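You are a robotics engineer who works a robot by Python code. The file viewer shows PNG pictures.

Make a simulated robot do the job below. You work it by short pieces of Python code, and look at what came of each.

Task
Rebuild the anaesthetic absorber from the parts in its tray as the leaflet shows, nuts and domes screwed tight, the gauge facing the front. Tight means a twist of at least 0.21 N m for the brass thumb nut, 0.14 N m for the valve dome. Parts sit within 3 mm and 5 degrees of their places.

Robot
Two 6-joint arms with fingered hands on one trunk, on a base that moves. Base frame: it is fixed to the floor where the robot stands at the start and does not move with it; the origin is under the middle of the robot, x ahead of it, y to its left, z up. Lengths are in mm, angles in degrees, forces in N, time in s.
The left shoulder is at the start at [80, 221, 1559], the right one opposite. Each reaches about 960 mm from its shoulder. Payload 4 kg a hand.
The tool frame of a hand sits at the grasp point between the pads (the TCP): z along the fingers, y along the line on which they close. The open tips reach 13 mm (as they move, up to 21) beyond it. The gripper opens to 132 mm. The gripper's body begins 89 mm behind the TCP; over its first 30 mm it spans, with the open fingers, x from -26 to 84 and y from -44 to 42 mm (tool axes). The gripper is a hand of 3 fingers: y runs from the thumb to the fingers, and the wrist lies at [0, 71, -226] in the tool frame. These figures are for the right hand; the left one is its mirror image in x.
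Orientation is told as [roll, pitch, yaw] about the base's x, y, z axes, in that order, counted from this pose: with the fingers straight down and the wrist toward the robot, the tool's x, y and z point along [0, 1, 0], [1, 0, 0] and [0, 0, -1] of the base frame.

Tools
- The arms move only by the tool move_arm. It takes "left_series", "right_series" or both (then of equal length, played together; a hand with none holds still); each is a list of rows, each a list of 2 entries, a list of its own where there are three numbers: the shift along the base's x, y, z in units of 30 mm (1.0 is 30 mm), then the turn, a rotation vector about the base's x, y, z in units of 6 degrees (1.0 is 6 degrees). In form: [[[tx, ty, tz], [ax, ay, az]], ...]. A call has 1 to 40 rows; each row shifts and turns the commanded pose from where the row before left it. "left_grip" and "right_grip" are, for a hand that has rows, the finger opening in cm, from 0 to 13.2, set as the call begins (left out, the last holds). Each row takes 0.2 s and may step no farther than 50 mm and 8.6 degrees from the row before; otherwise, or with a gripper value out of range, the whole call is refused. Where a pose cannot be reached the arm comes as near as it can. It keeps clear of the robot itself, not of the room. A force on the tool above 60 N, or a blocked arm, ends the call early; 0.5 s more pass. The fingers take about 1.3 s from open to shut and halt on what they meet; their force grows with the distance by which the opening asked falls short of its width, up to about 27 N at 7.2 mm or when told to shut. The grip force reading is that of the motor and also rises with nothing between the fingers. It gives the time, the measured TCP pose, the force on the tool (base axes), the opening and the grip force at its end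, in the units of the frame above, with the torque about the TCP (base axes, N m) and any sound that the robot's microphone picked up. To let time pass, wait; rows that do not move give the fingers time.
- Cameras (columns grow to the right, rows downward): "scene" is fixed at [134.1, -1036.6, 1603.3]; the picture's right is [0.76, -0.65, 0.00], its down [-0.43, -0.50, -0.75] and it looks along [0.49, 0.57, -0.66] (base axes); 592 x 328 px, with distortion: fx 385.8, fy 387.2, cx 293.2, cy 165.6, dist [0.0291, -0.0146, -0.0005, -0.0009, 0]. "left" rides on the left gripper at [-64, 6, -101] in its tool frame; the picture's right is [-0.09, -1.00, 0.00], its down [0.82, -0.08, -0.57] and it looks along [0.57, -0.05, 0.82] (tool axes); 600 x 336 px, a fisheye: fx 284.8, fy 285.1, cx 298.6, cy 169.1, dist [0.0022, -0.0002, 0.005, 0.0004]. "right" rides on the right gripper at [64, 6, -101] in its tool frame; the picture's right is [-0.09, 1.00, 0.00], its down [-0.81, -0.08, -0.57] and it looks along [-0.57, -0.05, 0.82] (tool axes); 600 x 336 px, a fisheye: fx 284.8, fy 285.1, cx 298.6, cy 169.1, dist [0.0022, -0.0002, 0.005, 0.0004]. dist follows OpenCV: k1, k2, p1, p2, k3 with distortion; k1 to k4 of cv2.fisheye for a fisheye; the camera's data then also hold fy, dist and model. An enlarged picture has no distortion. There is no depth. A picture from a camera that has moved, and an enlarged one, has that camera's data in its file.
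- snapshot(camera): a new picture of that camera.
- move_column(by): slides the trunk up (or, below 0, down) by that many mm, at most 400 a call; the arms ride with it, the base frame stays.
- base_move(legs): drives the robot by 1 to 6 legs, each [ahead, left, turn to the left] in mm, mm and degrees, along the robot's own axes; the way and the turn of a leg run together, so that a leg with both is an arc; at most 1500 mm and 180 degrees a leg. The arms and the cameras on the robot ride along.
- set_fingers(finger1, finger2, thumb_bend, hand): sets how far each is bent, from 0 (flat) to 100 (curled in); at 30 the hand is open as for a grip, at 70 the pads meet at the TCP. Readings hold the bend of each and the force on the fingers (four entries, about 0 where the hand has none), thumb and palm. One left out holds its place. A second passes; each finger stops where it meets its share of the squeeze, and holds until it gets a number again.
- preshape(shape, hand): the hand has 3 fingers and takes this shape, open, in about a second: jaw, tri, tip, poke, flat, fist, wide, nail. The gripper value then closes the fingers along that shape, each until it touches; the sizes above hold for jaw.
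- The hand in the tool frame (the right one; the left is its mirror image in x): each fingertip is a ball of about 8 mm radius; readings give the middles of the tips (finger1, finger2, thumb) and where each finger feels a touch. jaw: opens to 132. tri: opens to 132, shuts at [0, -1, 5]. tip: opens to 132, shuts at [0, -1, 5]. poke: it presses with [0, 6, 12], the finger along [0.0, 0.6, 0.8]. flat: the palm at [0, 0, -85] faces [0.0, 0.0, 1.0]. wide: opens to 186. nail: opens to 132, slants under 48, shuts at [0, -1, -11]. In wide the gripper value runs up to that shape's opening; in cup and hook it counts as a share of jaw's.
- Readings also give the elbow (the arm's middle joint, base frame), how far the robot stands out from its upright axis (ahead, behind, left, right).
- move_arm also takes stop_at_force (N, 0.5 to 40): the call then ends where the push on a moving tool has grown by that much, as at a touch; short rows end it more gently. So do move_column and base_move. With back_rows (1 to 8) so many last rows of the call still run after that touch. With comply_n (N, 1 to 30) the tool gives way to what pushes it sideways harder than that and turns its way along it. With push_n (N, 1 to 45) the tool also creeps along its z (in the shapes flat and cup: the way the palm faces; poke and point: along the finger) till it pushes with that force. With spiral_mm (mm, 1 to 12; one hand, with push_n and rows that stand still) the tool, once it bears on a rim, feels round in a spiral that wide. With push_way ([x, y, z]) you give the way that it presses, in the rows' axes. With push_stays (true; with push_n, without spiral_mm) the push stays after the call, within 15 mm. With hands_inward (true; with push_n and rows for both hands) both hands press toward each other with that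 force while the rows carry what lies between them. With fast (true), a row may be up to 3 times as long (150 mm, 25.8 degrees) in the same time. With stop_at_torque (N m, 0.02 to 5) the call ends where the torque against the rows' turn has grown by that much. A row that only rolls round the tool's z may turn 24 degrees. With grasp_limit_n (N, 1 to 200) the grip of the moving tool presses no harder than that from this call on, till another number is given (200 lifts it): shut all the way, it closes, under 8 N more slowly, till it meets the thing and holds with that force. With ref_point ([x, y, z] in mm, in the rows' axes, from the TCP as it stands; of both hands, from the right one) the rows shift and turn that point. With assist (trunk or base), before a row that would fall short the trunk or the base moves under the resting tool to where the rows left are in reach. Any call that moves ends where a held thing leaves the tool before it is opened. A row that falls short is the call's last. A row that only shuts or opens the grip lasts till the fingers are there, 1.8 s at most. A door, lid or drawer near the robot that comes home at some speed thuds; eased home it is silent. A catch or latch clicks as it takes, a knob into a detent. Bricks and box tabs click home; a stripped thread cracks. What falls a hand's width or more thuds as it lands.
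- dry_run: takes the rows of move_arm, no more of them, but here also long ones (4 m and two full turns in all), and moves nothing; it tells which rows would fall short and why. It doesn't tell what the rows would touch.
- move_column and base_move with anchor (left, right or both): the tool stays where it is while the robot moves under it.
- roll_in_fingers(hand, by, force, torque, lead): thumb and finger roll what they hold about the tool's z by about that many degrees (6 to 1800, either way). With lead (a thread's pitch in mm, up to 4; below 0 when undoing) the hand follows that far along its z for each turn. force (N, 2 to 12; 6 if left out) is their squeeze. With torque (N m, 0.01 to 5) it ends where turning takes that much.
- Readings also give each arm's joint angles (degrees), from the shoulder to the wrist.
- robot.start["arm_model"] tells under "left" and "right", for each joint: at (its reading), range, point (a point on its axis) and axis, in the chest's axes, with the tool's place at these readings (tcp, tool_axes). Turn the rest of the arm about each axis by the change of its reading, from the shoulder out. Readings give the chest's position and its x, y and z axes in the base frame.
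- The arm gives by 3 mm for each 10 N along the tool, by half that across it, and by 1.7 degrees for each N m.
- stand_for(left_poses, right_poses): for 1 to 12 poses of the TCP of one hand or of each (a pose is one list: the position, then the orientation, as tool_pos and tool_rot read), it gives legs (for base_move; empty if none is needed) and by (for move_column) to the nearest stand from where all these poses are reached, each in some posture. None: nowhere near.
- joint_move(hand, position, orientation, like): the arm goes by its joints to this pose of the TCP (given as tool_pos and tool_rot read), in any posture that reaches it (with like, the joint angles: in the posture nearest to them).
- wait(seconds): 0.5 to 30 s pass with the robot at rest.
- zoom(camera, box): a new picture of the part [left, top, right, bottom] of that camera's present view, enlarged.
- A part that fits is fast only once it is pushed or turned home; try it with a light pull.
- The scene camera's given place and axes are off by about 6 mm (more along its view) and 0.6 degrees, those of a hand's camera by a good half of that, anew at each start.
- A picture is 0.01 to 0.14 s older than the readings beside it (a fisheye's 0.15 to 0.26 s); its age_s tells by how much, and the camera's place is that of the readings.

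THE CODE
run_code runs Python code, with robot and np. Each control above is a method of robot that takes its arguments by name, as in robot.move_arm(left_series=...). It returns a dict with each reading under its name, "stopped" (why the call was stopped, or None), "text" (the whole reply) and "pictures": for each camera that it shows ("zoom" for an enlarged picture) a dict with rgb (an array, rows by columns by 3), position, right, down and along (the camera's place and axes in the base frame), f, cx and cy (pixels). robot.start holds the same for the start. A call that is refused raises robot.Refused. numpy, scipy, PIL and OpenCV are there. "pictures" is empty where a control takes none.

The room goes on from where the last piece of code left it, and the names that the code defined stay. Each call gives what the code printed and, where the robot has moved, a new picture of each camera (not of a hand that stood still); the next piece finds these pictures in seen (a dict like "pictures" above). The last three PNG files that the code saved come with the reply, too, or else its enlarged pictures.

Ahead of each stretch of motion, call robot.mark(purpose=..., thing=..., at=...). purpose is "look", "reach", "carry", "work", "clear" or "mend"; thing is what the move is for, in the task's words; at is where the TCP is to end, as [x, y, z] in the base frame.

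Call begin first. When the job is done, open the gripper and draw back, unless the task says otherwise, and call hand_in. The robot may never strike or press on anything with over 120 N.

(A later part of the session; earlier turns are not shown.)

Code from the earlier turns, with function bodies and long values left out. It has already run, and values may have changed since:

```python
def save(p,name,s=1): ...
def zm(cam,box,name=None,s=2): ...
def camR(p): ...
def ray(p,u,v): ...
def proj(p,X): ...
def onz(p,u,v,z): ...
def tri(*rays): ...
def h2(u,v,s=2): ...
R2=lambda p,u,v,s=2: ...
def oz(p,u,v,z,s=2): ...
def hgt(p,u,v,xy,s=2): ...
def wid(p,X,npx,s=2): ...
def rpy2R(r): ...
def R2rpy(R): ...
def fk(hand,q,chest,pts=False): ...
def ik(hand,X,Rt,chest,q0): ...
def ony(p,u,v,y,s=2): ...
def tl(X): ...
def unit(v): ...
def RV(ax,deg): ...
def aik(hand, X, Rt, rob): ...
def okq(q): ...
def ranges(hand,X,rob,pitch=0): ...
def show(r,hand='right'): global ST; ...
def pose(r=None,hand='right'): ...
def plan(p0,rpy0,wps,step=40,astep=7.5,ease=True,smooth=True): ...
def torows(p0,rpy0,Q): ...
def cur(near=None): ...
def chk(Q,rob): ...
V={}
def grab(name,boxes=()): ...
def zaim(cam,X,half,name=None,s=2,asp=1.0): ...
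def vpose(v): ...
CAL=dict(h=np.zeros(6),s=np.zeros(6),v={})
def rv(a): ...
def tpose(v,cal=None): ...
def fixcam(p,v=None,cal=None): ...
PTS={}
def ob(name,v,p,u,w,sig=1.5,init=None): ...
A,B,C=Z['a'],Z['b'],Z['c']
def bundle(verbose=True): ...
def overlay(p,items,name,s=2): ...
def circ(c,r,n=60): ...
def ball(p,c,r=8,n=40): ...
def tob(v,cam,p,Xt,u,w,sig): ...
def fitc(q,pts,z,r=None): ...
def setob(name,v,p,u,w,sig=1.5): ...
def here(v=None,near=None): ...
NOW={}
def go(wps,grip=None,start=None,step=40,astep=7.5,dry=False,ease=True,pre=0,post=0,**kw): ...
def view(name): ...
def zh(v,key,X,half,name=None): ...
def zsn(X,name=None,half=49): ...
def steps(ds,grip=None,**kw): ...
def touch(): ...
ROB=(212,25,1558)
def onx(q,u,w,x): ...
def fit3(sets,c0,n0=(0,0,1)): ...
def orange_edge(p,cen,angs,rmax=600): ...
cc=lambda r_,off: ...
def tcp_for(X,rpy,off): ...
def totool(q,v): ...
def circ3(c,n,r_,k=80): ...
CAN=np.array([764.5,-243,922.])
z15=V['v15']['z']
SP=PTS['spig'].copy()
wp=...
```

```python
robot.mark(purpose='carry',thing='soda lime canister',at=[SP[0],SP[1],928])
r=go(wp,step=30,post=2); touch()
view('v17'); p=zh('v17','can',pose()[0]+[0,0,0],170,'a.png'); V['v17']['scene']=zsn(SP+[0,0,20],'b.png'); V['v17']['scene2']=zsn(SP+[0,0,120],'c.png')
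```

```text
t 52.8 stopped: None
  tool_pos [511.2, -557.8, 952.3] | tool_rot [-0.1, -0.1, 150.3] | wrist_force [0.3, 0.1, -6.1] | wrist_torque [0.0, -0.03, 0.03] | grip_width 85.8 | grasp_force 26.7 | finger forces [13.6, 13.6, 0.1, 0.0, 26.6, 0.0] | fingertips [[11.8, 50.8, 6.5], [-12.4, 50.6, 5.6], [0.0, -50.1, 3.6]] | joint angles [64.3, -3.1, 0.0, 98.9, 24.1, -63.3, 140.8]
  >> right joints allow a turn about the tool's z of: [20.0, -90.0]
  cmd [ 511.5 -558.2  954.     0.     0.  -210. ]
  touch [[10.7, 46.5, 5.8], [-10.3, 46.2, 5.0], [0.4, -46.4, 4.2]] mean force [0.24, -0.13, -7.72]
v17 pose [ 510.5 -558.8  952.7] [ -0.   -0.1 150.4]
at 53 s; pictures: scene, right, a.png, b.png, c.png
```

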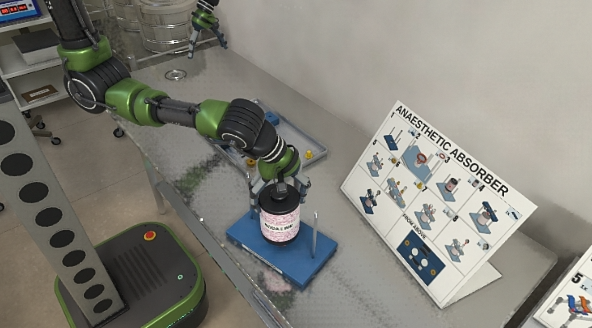

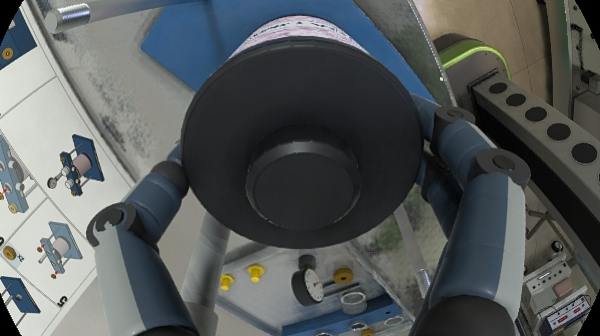

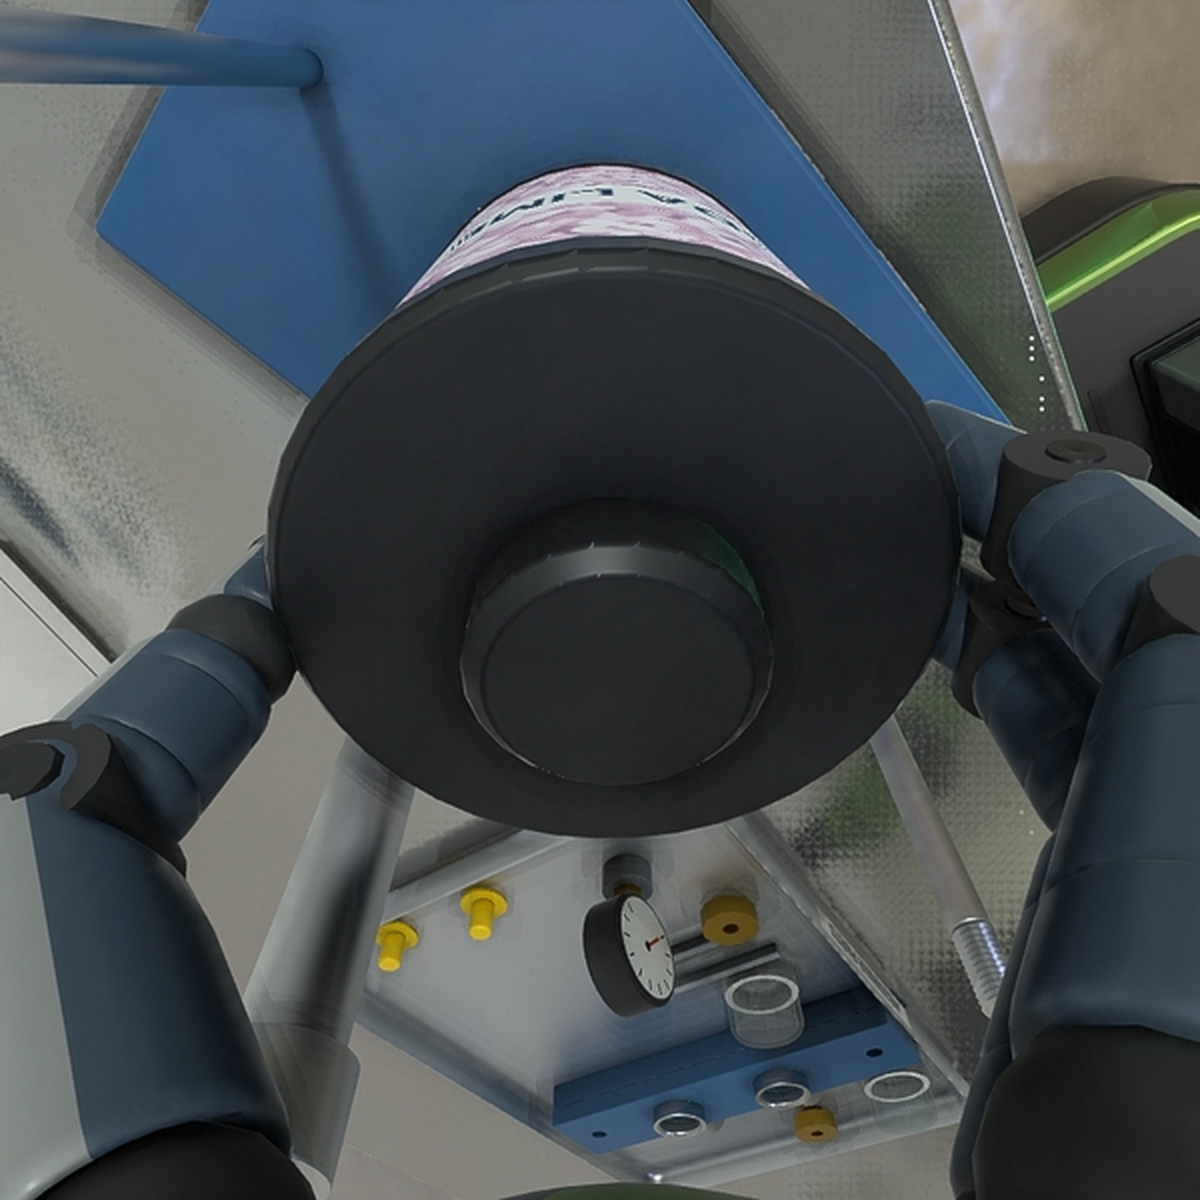

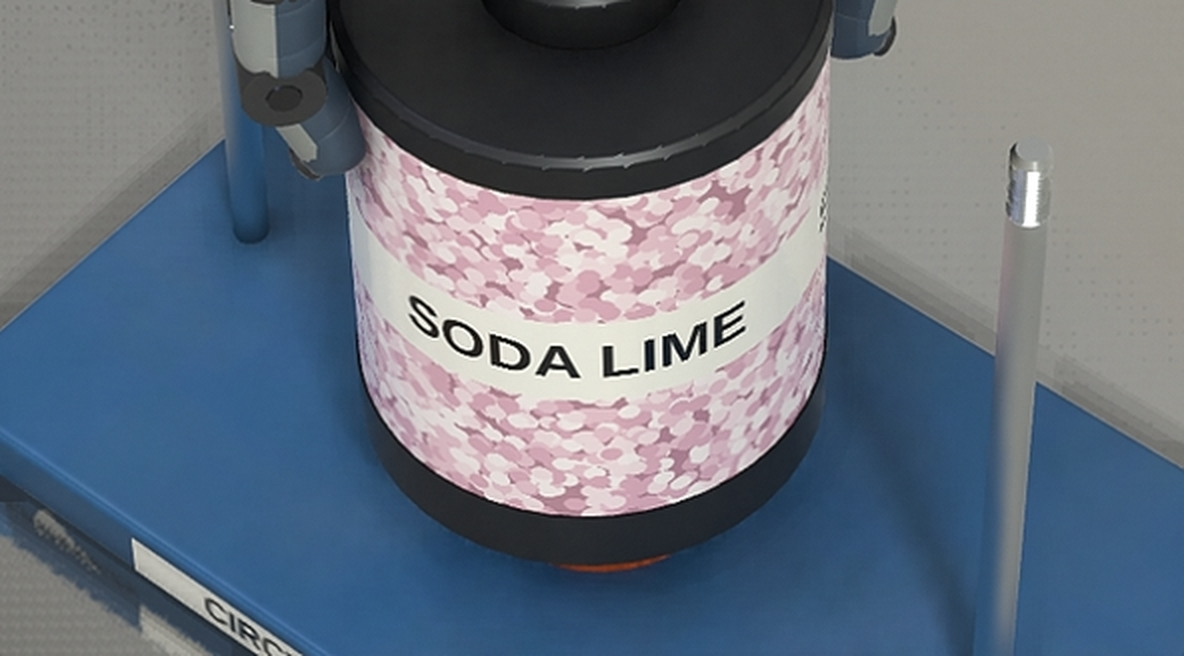

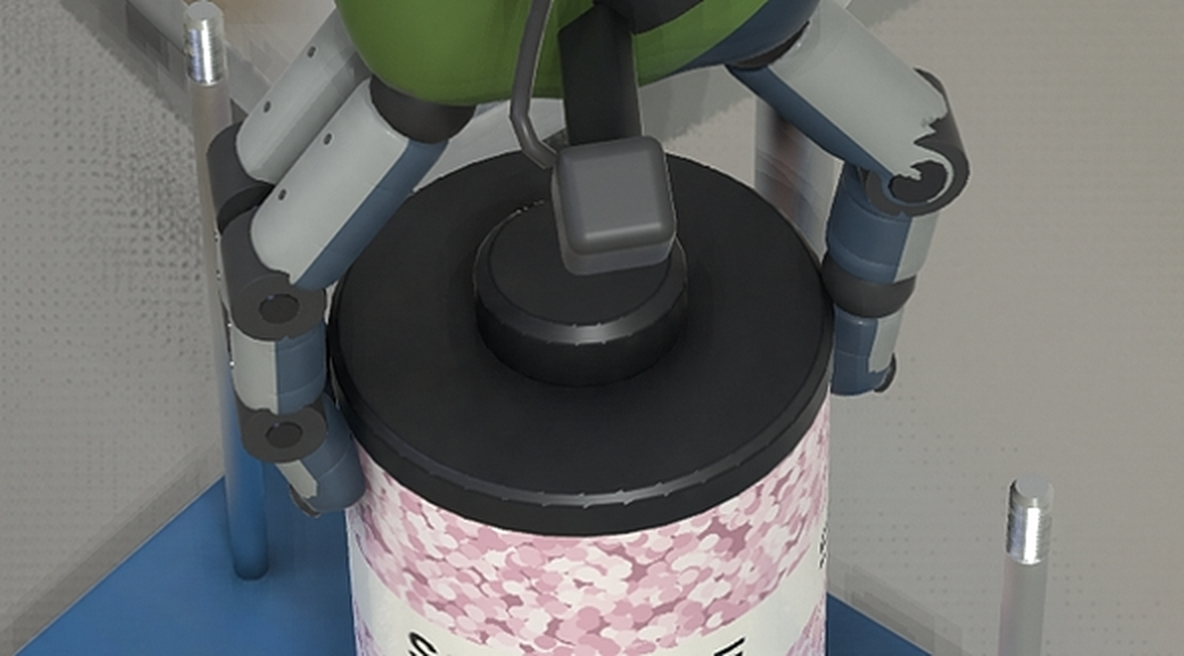

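```python
z17=V['v17']['z']; p=z17['can']
ob('cBR','v17',p,96,232,2); ob('fR','v17',p,303,68,3); ob('holeN','v17',p,874,1053,2); ob('holeF','v17',p,599,1135,2); ob('nut2','v17',p,731,929,2); ob('nut1','v17',p,817,1133,2)
pr=zh('v17','rodR',(533.5,-655.6,987),25,'c.png')
bundle(False); print(CAL['v']['v17'].round(2),PTS['spig'])
q=fixcam(p,'v17'); qs=fixcam(V['v17']['scene']); qs2=fixcam(V['v17']['scene2'])
def fitcyl(sets,c0):
    return fit3(sets,c0)
c_,n_,e=fit3([(q,[(482,680),(618,574),(753,675),(618,785)],17,15.0),(q,[(266,545),(615,836),(962,545),(360,750),(880,730)],47.7,-1.2),(qs2,[(330,325),(582,503),(834,325),(430,465),(740,460)],47.7,-1.2),(qs,[(370,430),(600,565),(822,420),(470,532),(740,525)],47.7,-118),(q,[(600,164),(510,191),(700,187)],47.7,-106)],(511,-558,970))
print(c_,n_*100,e,'bottom',c_-118*n_,'tcp',tpose('v17')[0])
overlay(qs,[circ3(c_-118*n_,n_,47.7),circ3(c_-1.2*n_,n_,47.7)],'a.png')
```

```text
[ 0.2  0.4 -0.1  0.   0.  -0. ] [ 513.5 -558.   841.1]
[ 509.9 -558.2  969.7] [ -0.4   1.4 100. ] [-0.5  1.3  0.2 -1.4 -0.4 -1.1  0.6 -0.6  0.2 -0.5 -0.8  0.1 -1.7 -0.5 -0.3 -0.7 -0.2 -2.  -0.1  0.2 -0.3  1. ] bottom [ 510.4 -559.8  851.7] tcp [ 510.6 -558.5  952.6]
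at 53 s; pictures: c.png, a.png
```

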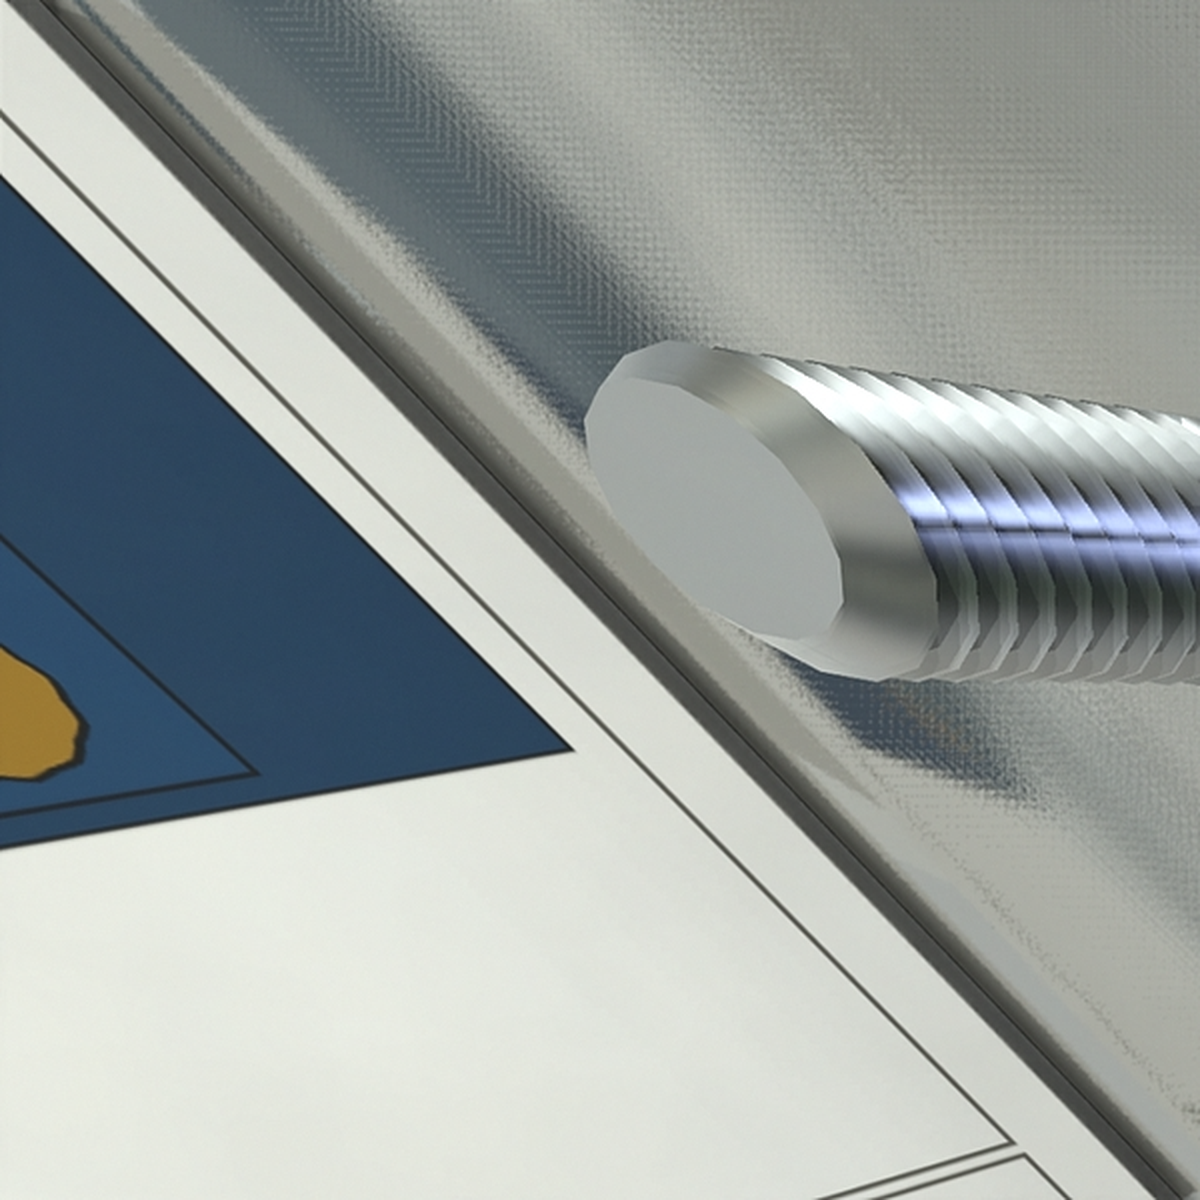

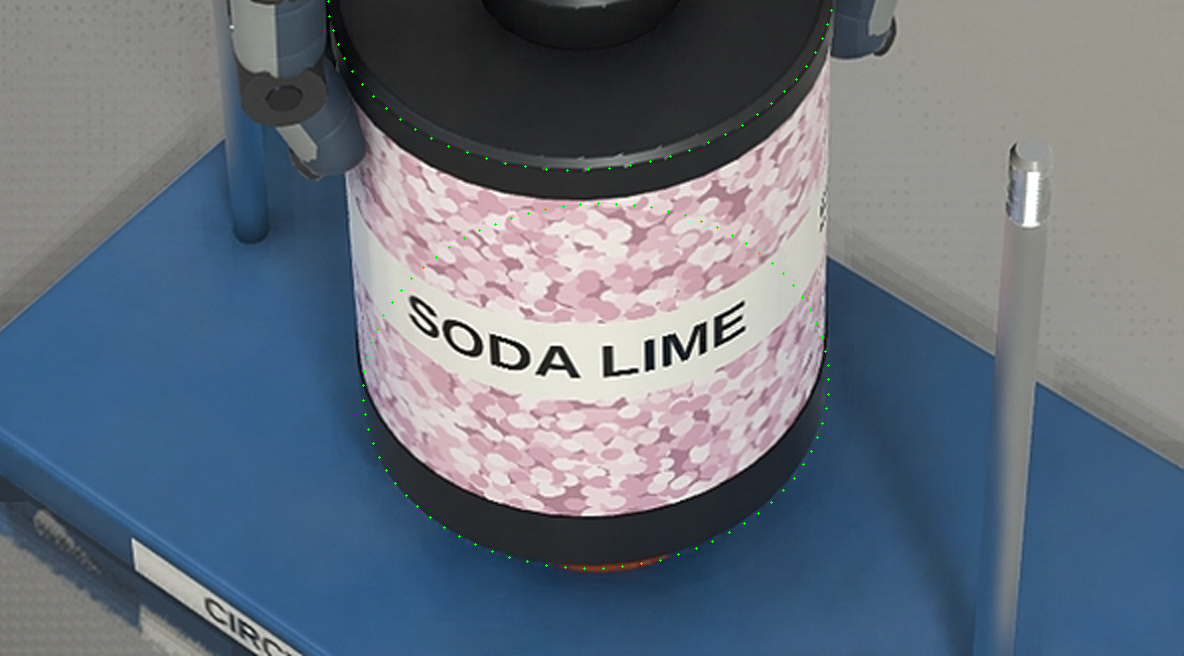

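```python
ob('tR','v17',z17['rodR'],715,508,8,init=(533.5,-655.6,987)); ob('tR',None,C,962,134,1.5)
NOW['pose']=here('v17',-210)
r=steps([[2,0.8,-3],[1,0.4,-4],-3,-3,-3,-3,-2.5,-2,-1.5,-1.5,-1.5,-1],stop_at_force=8); touch()
view('v18'); V['v18']['scene']=zsn(SP+[0,0,20],'b.png')
```

```text
t 55.4 stopped: None
  tool_pos [514.5, -557.7, 927.8] | tool_rot [0.0, 0.0, 150.3] | wrist_force [1.3, -0.5, -0.4] | wrist_torque [0.06, 0.12, -0.02] | grip_width 85.6 | grasp_force 26.5 | finger forces [13.6, 13.4, 0.0, 0.0, 27.2, 0.1] | fingertips [[11.8, 50.8, 6.5], [-12.5, 51.8, 5.3], [0.0, -50.1, 3.6]] | joint angles [63.9, -2.7, 0.0, 94.2, 24.9, -59.1, 139.2]
  >> right joints allow a turn about the tool's z of: [20.0, -100.0]
  touch [[11.7, 45.8, 6.2], [-10.2, 45.8, 4.7], [1.0, -46.1, 4.3]] mean force None
v18 pose [ 513.5 -558.1  928. ] [  0.   -0.  150.3]
at 55 s; pictures: scene, right, b.png
```

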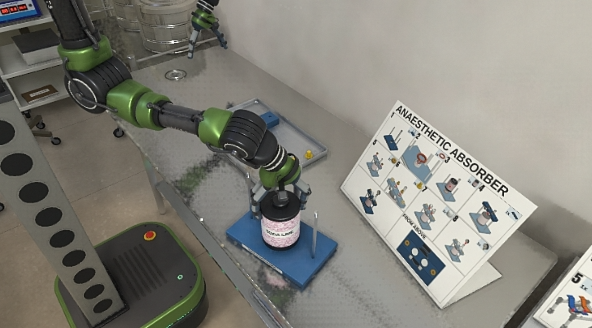

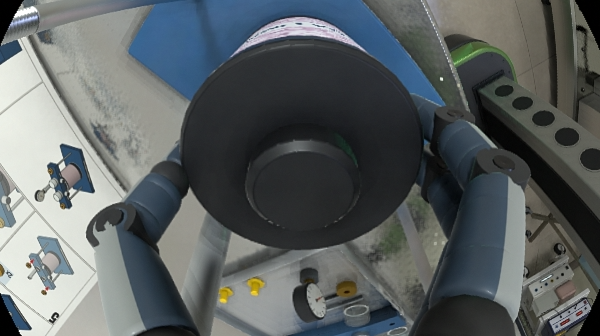

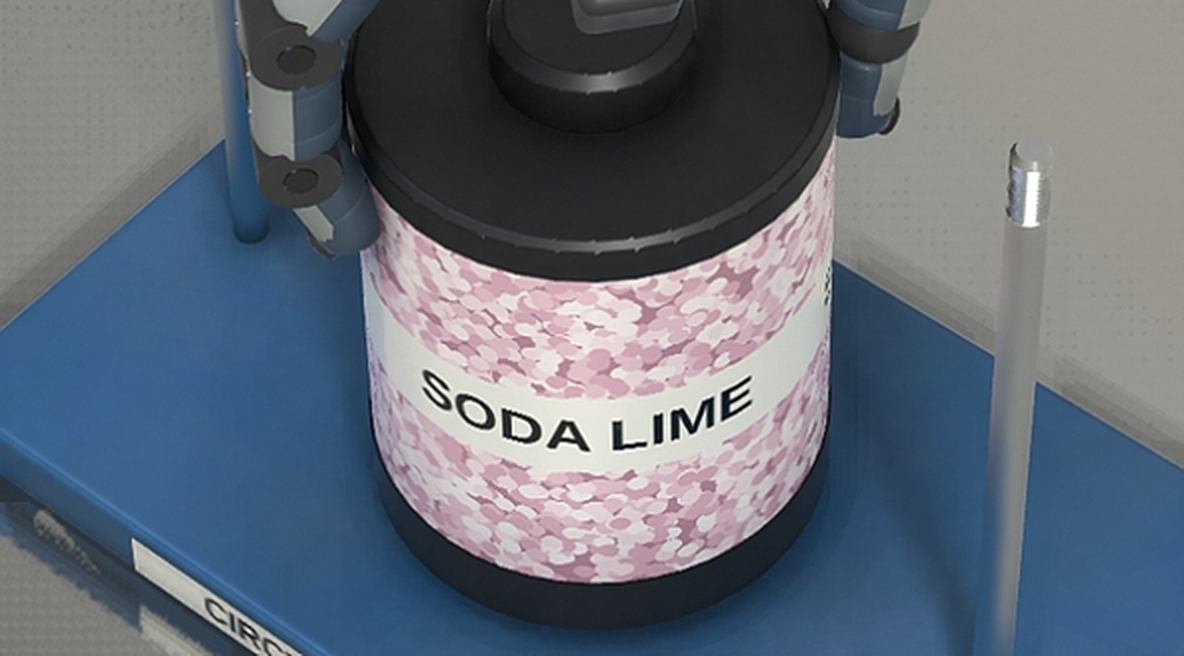

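```python
robot.mark(purpose='work',thing='soda lime canister',at=[513.5,-558,926])
r=steps([-1.2,-1.2,0,0],stop_at_force=12); touch()
HC=(PTS['holeN']+PTS['holeF'])/2; hy=np.degrees(np.arctan2(*(PTS['holeF']-PTS['holeN'])[[1,0]])); print(HC,hy)
for z in (845,860,880,900,930,960,1000,1040): print(z,ranges('right',(HC[0],HC[1],z),ROB),aik('right',(HC[0],HC[1],z),rpy2R([0,0,hy]),ROB)[0].round())
for X in [(680,-200,960),(640,-300,1000),(580,-420,1050),(513,-558,1045),(513,-558,985)]: print(X,ranges('right',X,ROB))
```

```text
t 56.4 stopped: None
  tool_pos [515.0, -557.8, 927.3] | tool_rot [0.0, -0.2, 150.3] | wrist_force [-0.5, -0.1, 5.2] | wrist_torque [0.12, 0.18, -0.03] | grip_width 85.5 | grasp_force 27.0 | finger forces [13.9, 13.8, 0.1, 0.0, 27.4, 0.1] | fingertips [[11.8, 50.8, 6.5], [-12.5, 51.8, 5.3], [0.0, -50.1, 3.6]] | joint angles [63.7, -2.5, 0.0, 93.9, 24.6, -59.0, 139.4]
  >> right joints allow a turn about the tool's z of: [20.0, -100.0]
  touch [[10.2, 46.1, 6.2], [-10.2, 46.5, 4.9], [0.6, -45.4, 4.2]] mean force [-0.02, -0.15, 5.4]
[ 714.  -128.2  831.1] -1.1721738205795438
845 [(-180, -178), (-164, 180)] [  -8.   26.    0.   42.    6. -107.    8.]
860 [(-180, -178), (-164, 180)] [  -8.   24.    0.   48.    6. -111.    9.]
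880 [(-180, -178), (-164, -20), (38, 180)] [  -8.   22.    0.   54.    6. -115.    9.]
900 [(-180, -178), (-164, -36), (54, 180)] [  -8.   21.    0.   60.    6. -120.   10.]
930 [(-180, -178), (-164, -48), (66, 180)] [  -8.   19.    0.   67.    7. -125.   11.]
960 [(-180, -180), (-162, -58), (76, 180)] [  -8.   19.    0.   73.    7. -131.   12.]
1000 [(-180, -180), (-162, -68), (86, 180)] [  -8.   18.    0.   80.    8. -137.   13.]
1040 [(-180, -180), (-162, -76), (94, 180)] [  -8.   19.    0.   86.    9. -144.   14.]
(680, -200, 960) [(-172, -72), (70, 172)]
(640, -300, 1000) [(-180, -98), (64, 154), (172, 180)]
(580, -420, 1050) [(-180, -130), (54, 132), (152, 180)]
(513, -558, 1045) [(-180, -146), (28, 112), (132, 180)]
(513, -558, 985) [(-180, -132), (16, 114), (130, 180)]
at 56 s; pictures: scene
```

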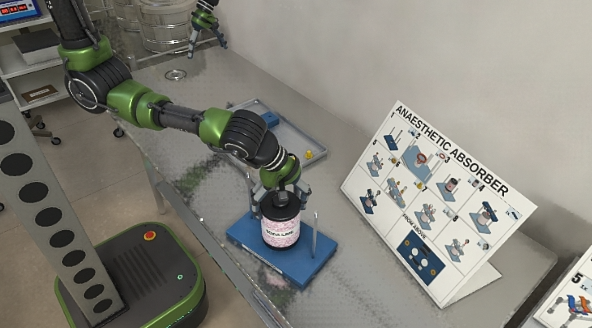

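```python
p0=NOW['pose'][0]; print(NOW)
wp=[((p0[0]-3,p0[1],1000),(0,0,-210)),((520,-500,1052),(0,0,-200)),((610,-350,1040),(0,0,-150)),((690,-215,975),(0,-6,-85)),((715,-145,905),(0,-8,-28)),((714.5,-128.2,868),(0,0,-1.2))]
go(wp,dry=True,astep=8)
```

```text
{'pose': (array([ 513.6, -557.3,  921.2]), array([  -0. ,   -0.1, -209.7]))}
[ 512. -557.  940.   -0.   -0. -210.] [ 64.  -3.   0.  96.  24. -61. 141.] 535 
[ 511. -557.  979.   -0.   -0. -210.] [ 64.  -3.   0. 103.  23. -67. 143.] 507 
[ 511. -551. 1017.    0.    0. -209.] [ 64.  -3.   0. 109.  22. -73. 145.] 478 
[ 516. -523. 1043.    0.    0. -204.] [ 62.  -5.   0. 116.  23. -78. 145.] 446 
[ 523. -489. 1052.    0.    0. -197.] [ 59.  -8.   0. 120.  25. -81. 142.] 424 
[ 536. -460. 1051.    0.    0. -190.] [ 55.  -9.   0. 122.  27. -83. 138.] 417 
[ 550. -435. 1050.    0.    0. -182.] [ 51. -10.   0. 122.  29. -84. 135.] 415 
[ 566. -412. 1048.    0.    0. -174.] [ 47. -10.   0. 122.  31. -86. 132.] 417 
[ 581. -391. 1046.    0.    0. -166.] [ 44. -10.   0. 121.  33. -88. 128.] 421 
[ 596. -371. 1043.    0.    0. -159.] [ 40.  -9.   0. 120.  34. -89. 125.] 427 
[ 609. -352. 1040.    0.    0. -151.] [ 37.  -8.   0. 118.  36. -91. 121.] 433 
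[ 620. -333. 1037.    0.   -0. -143.] [ 33.  -7.   0. 117.  37. -93. 118.] 441 
[ 632. -315. 1031.    0.   -1. -135.] [ 30.  -6.   0. 115.  38. -95. 114.] 452 
[ 643. -297. 1024.    0.   -1. -128.] [ 26.  -4.   0. 112.  38. -97. 110.] 464 
[ 654. -280. 1016.    0.   -2. -120.] [ 22.  -3.   0. 109.  38. -99. 106.] 478 
[ 664. -264. 1007.    0.   -3. -112.] [  19.   -1.    0.  106.   37. -100.  102.] 492 
[ 673. -249.  998.    0.   -4. -104.] [  16.    1.    0.  103.   36. -102.   97.] 506 
[ 681. -234.  989.    0.   -5.  -97.] [  13.    2.    0.  100.   36. -103.   92.] 520 
[ 687. -221.  980.    0.   -6.  -89.] [  10.    3.    0.   97.   35. -105.   86.] 533 
[ 692. -209.  971.    0.   -6.  -81.] [   8.    5.    0.   94.   34. -107.   81.] 545 
[ 697. -198.  962.    0.   -7.  -74.] [   6.    6.    0.   91.   32. -108.   75.] 557 
[ 702. -187.  953.    0.   -7.  -66.] [   4.    7.    0.   88.   30. -109.   68.] 569 
[ 706. -177.  943.    0.   -7.  -58.] [   2.    9.    0.   85.   28. -111.   62.] 581 
[ 710. -167.  934.    0.   -8.  -50.] [   0.   10.    0.   82.   26. -111.   55.] 593 
[ 713. -159.  924.    0.   -8.  -43.] [  -1.   11.    0.   78.   23. -112.   48.] 604 
[ 714. -151.  914.    0.   -8.  -35.] [  -3.   12.    0.   75.   20. -112.   41.] 614 
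[ 715. -144.  904.    0.   -8.  -27.] [  -4.   13.    0.   72.   17. -112.   34.] 624 
[ 715. -139.  893.    0.   -7.  -19.] [  -5.   15.    0.   68.   14. -113.   27.] 636 
[ 715. -134.  883.    0.   -4.  -12.] [  -6.   17.    0.   62.   11. -113.   19.] 653 <<<
[ 715. -130.  873.    0.   -2.   -5.] [  -7.   21.    0.   55.    8. -113.   12.] 672 <<<
[ 714. -128.  868.    0.    0.   -1.] [  -8.   23.    0.   50.    6. -113.    9.] 681 
31 every row is in reach
right fingertips at the last pose, as now bent (base frame): [[766.0, -117.0, 863.0], [765.0, -141.0, 864.0], [663.0, -126.0, 865.0]]
at 56 s; pictures: scene
```

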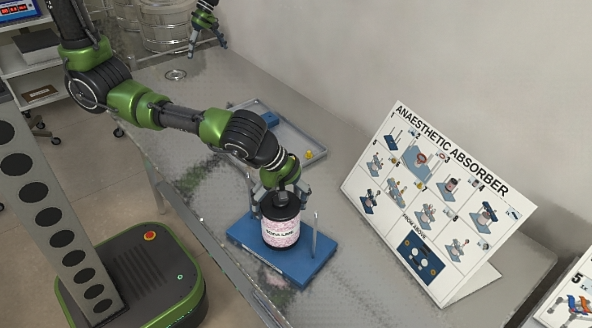

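```python
wp=[((p0[0]-3,p0[1],1005),(0,0,-210)),((500,-505,1062),(0,0,-201)),((605,-350,1042),(0,0,-150)),((690,-215,975),(0,-6,-85)),((715,-145,905),(0,-8,-28)),((713.5,-128.2,868),(0,0,-1.2))]
robot.mark(purpose='clear',thing='soda lime canister',at=[513,-557,926])
r=steps([2,2],grip=12.0); touch()
robot.mark(purpose='reach',thing='absorber head',at=[713.5,-128.2,844])
r=go(wp,astep=8)
view('v19'); p=zh('v19','head',HC,200,'a.png'); V['v19']['scene']=zsn(HC+[0,0,15],'b.png'); s_can=zsn(SP+[0,0,70],'c.png',60)
```

```text
t 57.4 stopped: None
  tool_pos [513.8, -556.3, 925.6] | tool_rot [0.0, 0.0, 150.3] | wrist_force [0.3, -0.3, 0.7] | wrist_torque [-0.01, 0.01, 0.01] | grip_width 118.6 | grasp_force 0.0 | finger forces [0.1, 0.1, 0.0, 0.0, 0.0, 0.0] | fingertips [[11.8, 66.5, 5.4], [-12.6, 66.0, 6.8], [-0.3, -67.1, 3.6]] | joint angles [63.7, -2.8, 0.0, 94.1, 24.8, -58.9, 139.3]
  >> right joints allow a turn about the tool's z of: [20.0, -100.0]
  touch None mean force None
t 65.0 stopped: None
  tool_pos [713.7, -129.5, 869.0] | tool_rot [0.0, 0.3, -1.4] | wrist_force [-0.5, -0.4, -0.2] | wrist_torque [-0.02, 0.0, 0.0] | grip_width 121.1 | grasp_force 0.0 | finger forces [0.1, 0.0, 0.0, 0.0, 0.0, 0.0] | fingertips [[12.4, 68.4, 5.1], [-12.0, 68.1, 6.0], [-0.1, -69.2, 4.1]] | joint angles [-7.6, 22.6, 0.0, 51.3, 6.3, -113.5, 9.5]
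  >> right joints allow a turn about the tool's z of: [160.0, -180.0]
  cmd [ 713.5 -128.2  868.     0.     0.    -1.2]
v19 pose [ 713.1 -129.5  869.5] [ 0.   0.3 -1.4]
at 65 s; pictures: scene, right, a.png, b.png, c.png
```

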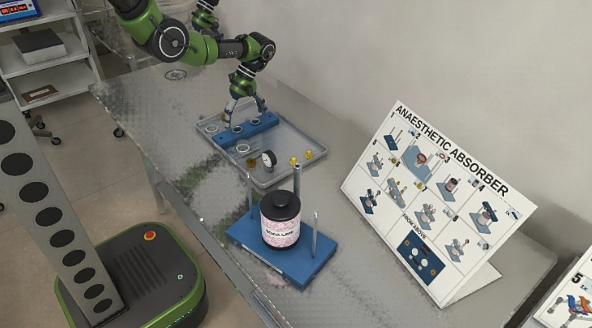

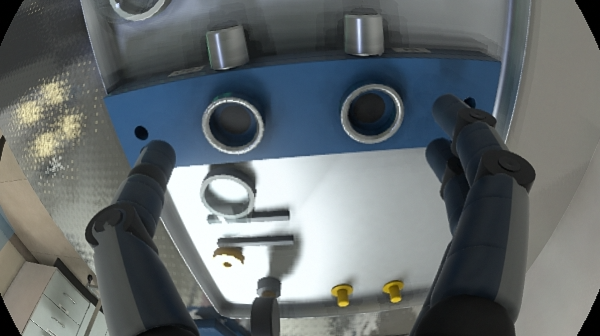

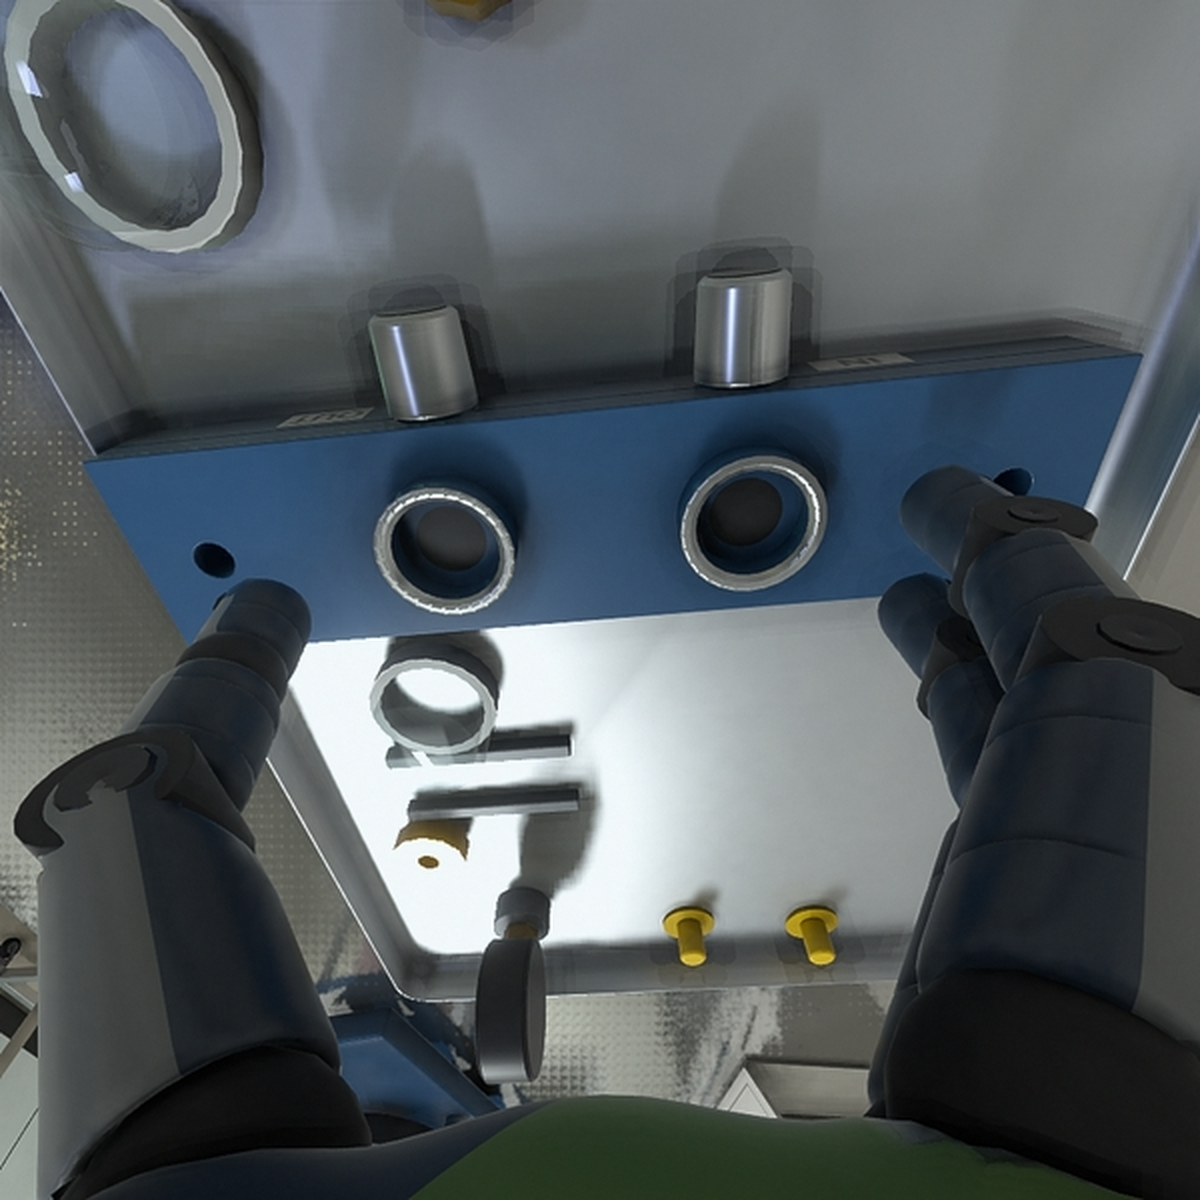

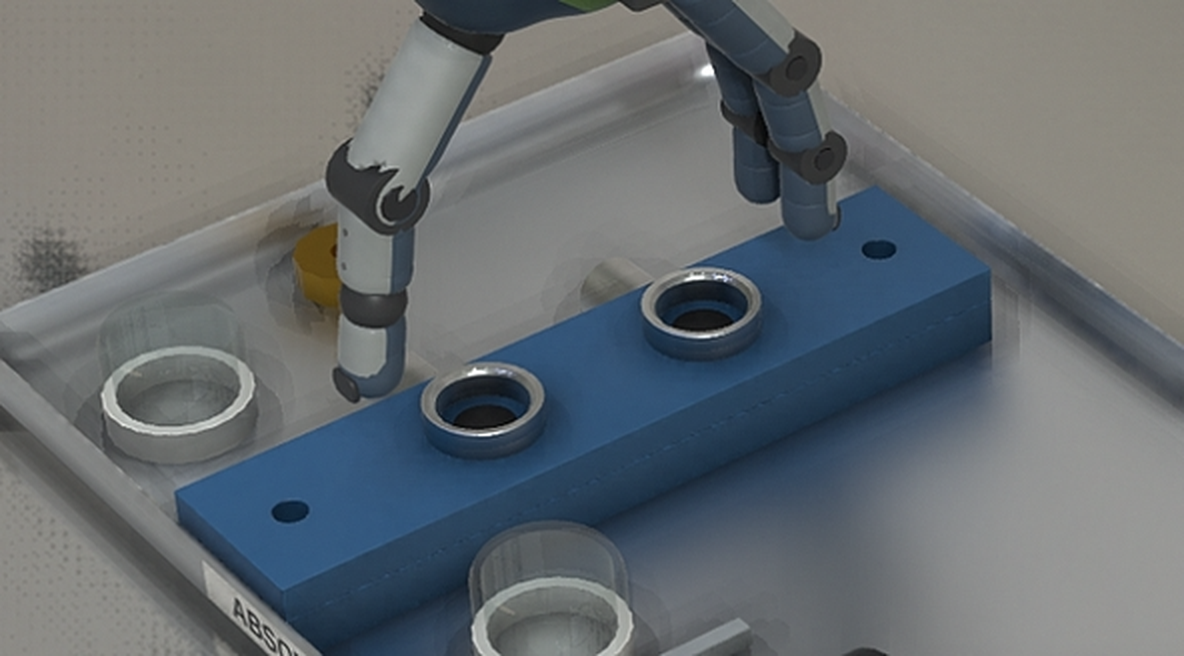

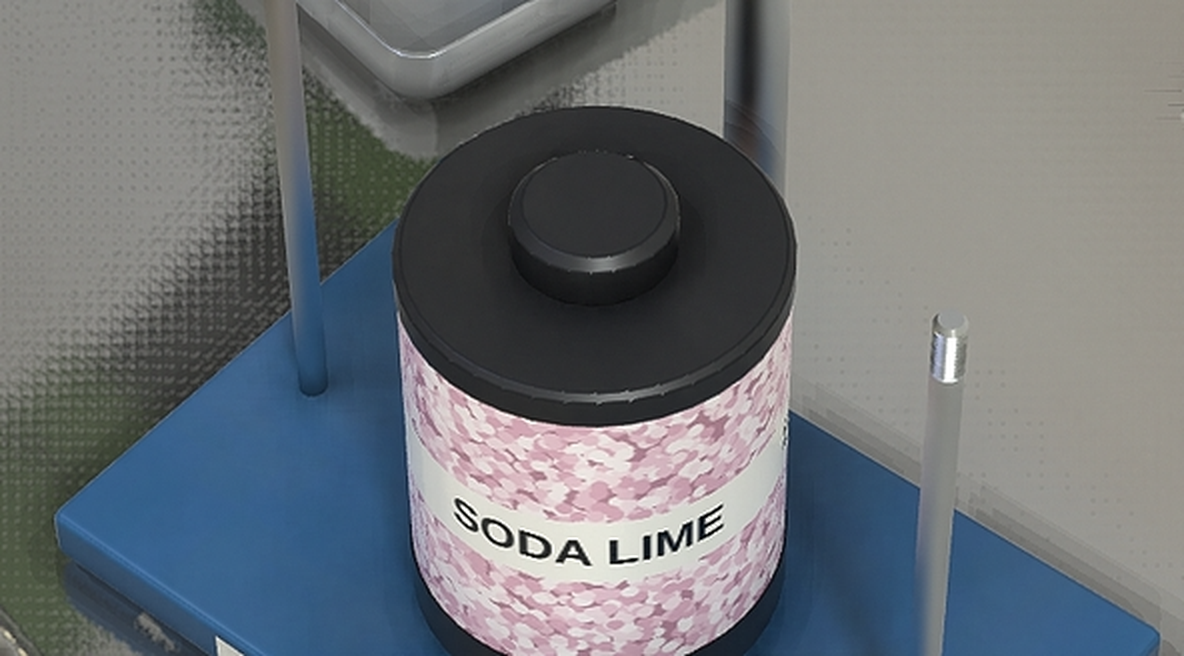

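```python
z19=V['v19']['z']; p=z19['head']
ob('holeN','v19',p,214,560,1.5); ob('c1','v19',p,83,462,2); ob('c3','v19',p,1143,354,2); ob('nut2','v19',p,428,861,1.5); ob('holeF',None,V['v19']['scene'],878,249,1.5)
q=fixcam(p,'v19'); c_=fitc(q,[(679,525),(765,456),(828,520),(745,591)],839.3); print(c_); ob('seatF','v19',p,*c_[3],2)
c_=fitc(q,[(373,540),(437,487),(517,560),(452,615)],839.3); print(c_); ob('seatN','v19',p,*c_[3],2,init=c_[0]); ob('seatN',None,A,556,403,2)
q15=fixcam(z15['can'],'v15'); c_=fitc(q15,[(809,912),(878,861),(933,903),(862,957)],839.3); print(c_); ob('seatN','v15',z15['can'],*c_[3],2)
c_=fitc(q,[(371,700),(425,659),(498,712),(445,755)],815.3); print(c_); ob('dome2','v19',p,*c_[3],2,init=c_[0]); ob('dome2',None,B,128,155,2)
c_=fitc(q15,[(933,668),(1030,583),(1005,734),(1103,650)],815.3); print(c_); ob('dome2','v15',z15['can'],*c_[3],2)
bundle()
pa=zh('v19','discs',(763,-355,815),45,'a.png'); pb=zh('v19','gauge',(657,-329,845),40,'b.png')
```

```text
(array([ 751.6, -130.8,  839.3]), np.float64(17.39), 0.23, array([752.6, 528.1]))
(array([ 677.1, -129.3,  839.3]), np.float64(17.38), 0.12, array([445.6, 555.2]))
(array([ 677.3, -127.5,  839.3]), np.float64(17.18), 0.03, array([870.6, 910.6]))
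(array([ 650.8, -197.5,  815.3]), np.float64(21.69), 0.02, array([435.1, 709.9]))
(array([ 650.6, -195.5,  815.3]), np.float64(21.84), 0.06, array([1017.2,  661.8]))
cost 41.2 hand [-1.76, -0.78, -3.11, 0.14, -0.23, 0.01] scene [-4.95, -1.73, 2.25, 0.3, 0.56, -0.08]
  v0 [0.23, -0.32, 0.42, 0.03, -0.01, -0.08]
  v1 [0.16, 0.11, 0.49, 0.05, -0.0, 0.17]
  v12 [-0.44, -0.31, -0.88, 0.01, 0.02, -0.02]
  v15 [0.19, 0.33, 0.32, 0.03, -0.01, 0.0]
  v17 [0.36, 0.44, 0.15, -0.0, 0.03, -0.03]
  v19 [-0.23, 0.63, -0.6, -0.01, 0.01, 0.0]
  v2 [0.71, -0.98, -1.5, -0.09, -0.03, -0.03]
  v3 [-0.88, 0.07, 1.37, -0.0, 0.02, 0.01]
  nut1 [702.5 -17.4 820.5]; holeN [ 614.4 -126.4  831.3]; c1 [595.3 -98.2 831.2]; c2 [ 593.7 -153.7  830.6]; nut2 [ 628.9 -271.8  820.5]; ring [819.  -25.1 811.9]; dome1 [631.  -39.4 815.5]; seatF [ 750.9 -129.4  839.7]; spig [ 513.5 -558.   840.8]; lab [ 427.3 -509.2  818.2]; cFR [ 466.4 -693.   820.2]; cBR [ 609.7 -664.2  820.3]; cFL [ 417.5 -451.5  820.2]; cBL [ 561.2 -422.7  820.3]; fR [ 533.4 -655.9  822.3]; fL [ 493.7 -460.2  822.2]; fP [ 574.  -546.2  822.3]; holeF [ 813.7 -130.5  831.3]; c3 [ 834.3 -103.   831.2]; tR [ 532.8 -655.8  987.6]; seatN [ 677.4 -128.   840. ]; dome2 [ 650.6 -195.9  815.2]
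  big: [('ring', 'v2', array([7.4, 0.1])), ('nut1', 'v3', array([ 8.6, -1.5])), ('ring', 'v3', array([-8.8,  0.7])), ('fR', 'v12', array([ 5.1, -1.6])), ('fR', 'v0', array([-6. ,  1.2])), ('tip', 'tool', 'right', array([-4.3, -0.4])), ('tip', 'tool', 'right', array([-9.9, 14.5])), ('tip', 'v2', 'scene', array([3.2, 4.1])), ('tip', 'v3', 'scene', array([-0.7, -4.3])), ('tip', 'v3', 'scene', array([-1.8, -4.7])), ('tip', 'tool', 'right', array([-5.6,  7.7]))]
at 65 s; pictures: a.png, b.png
```

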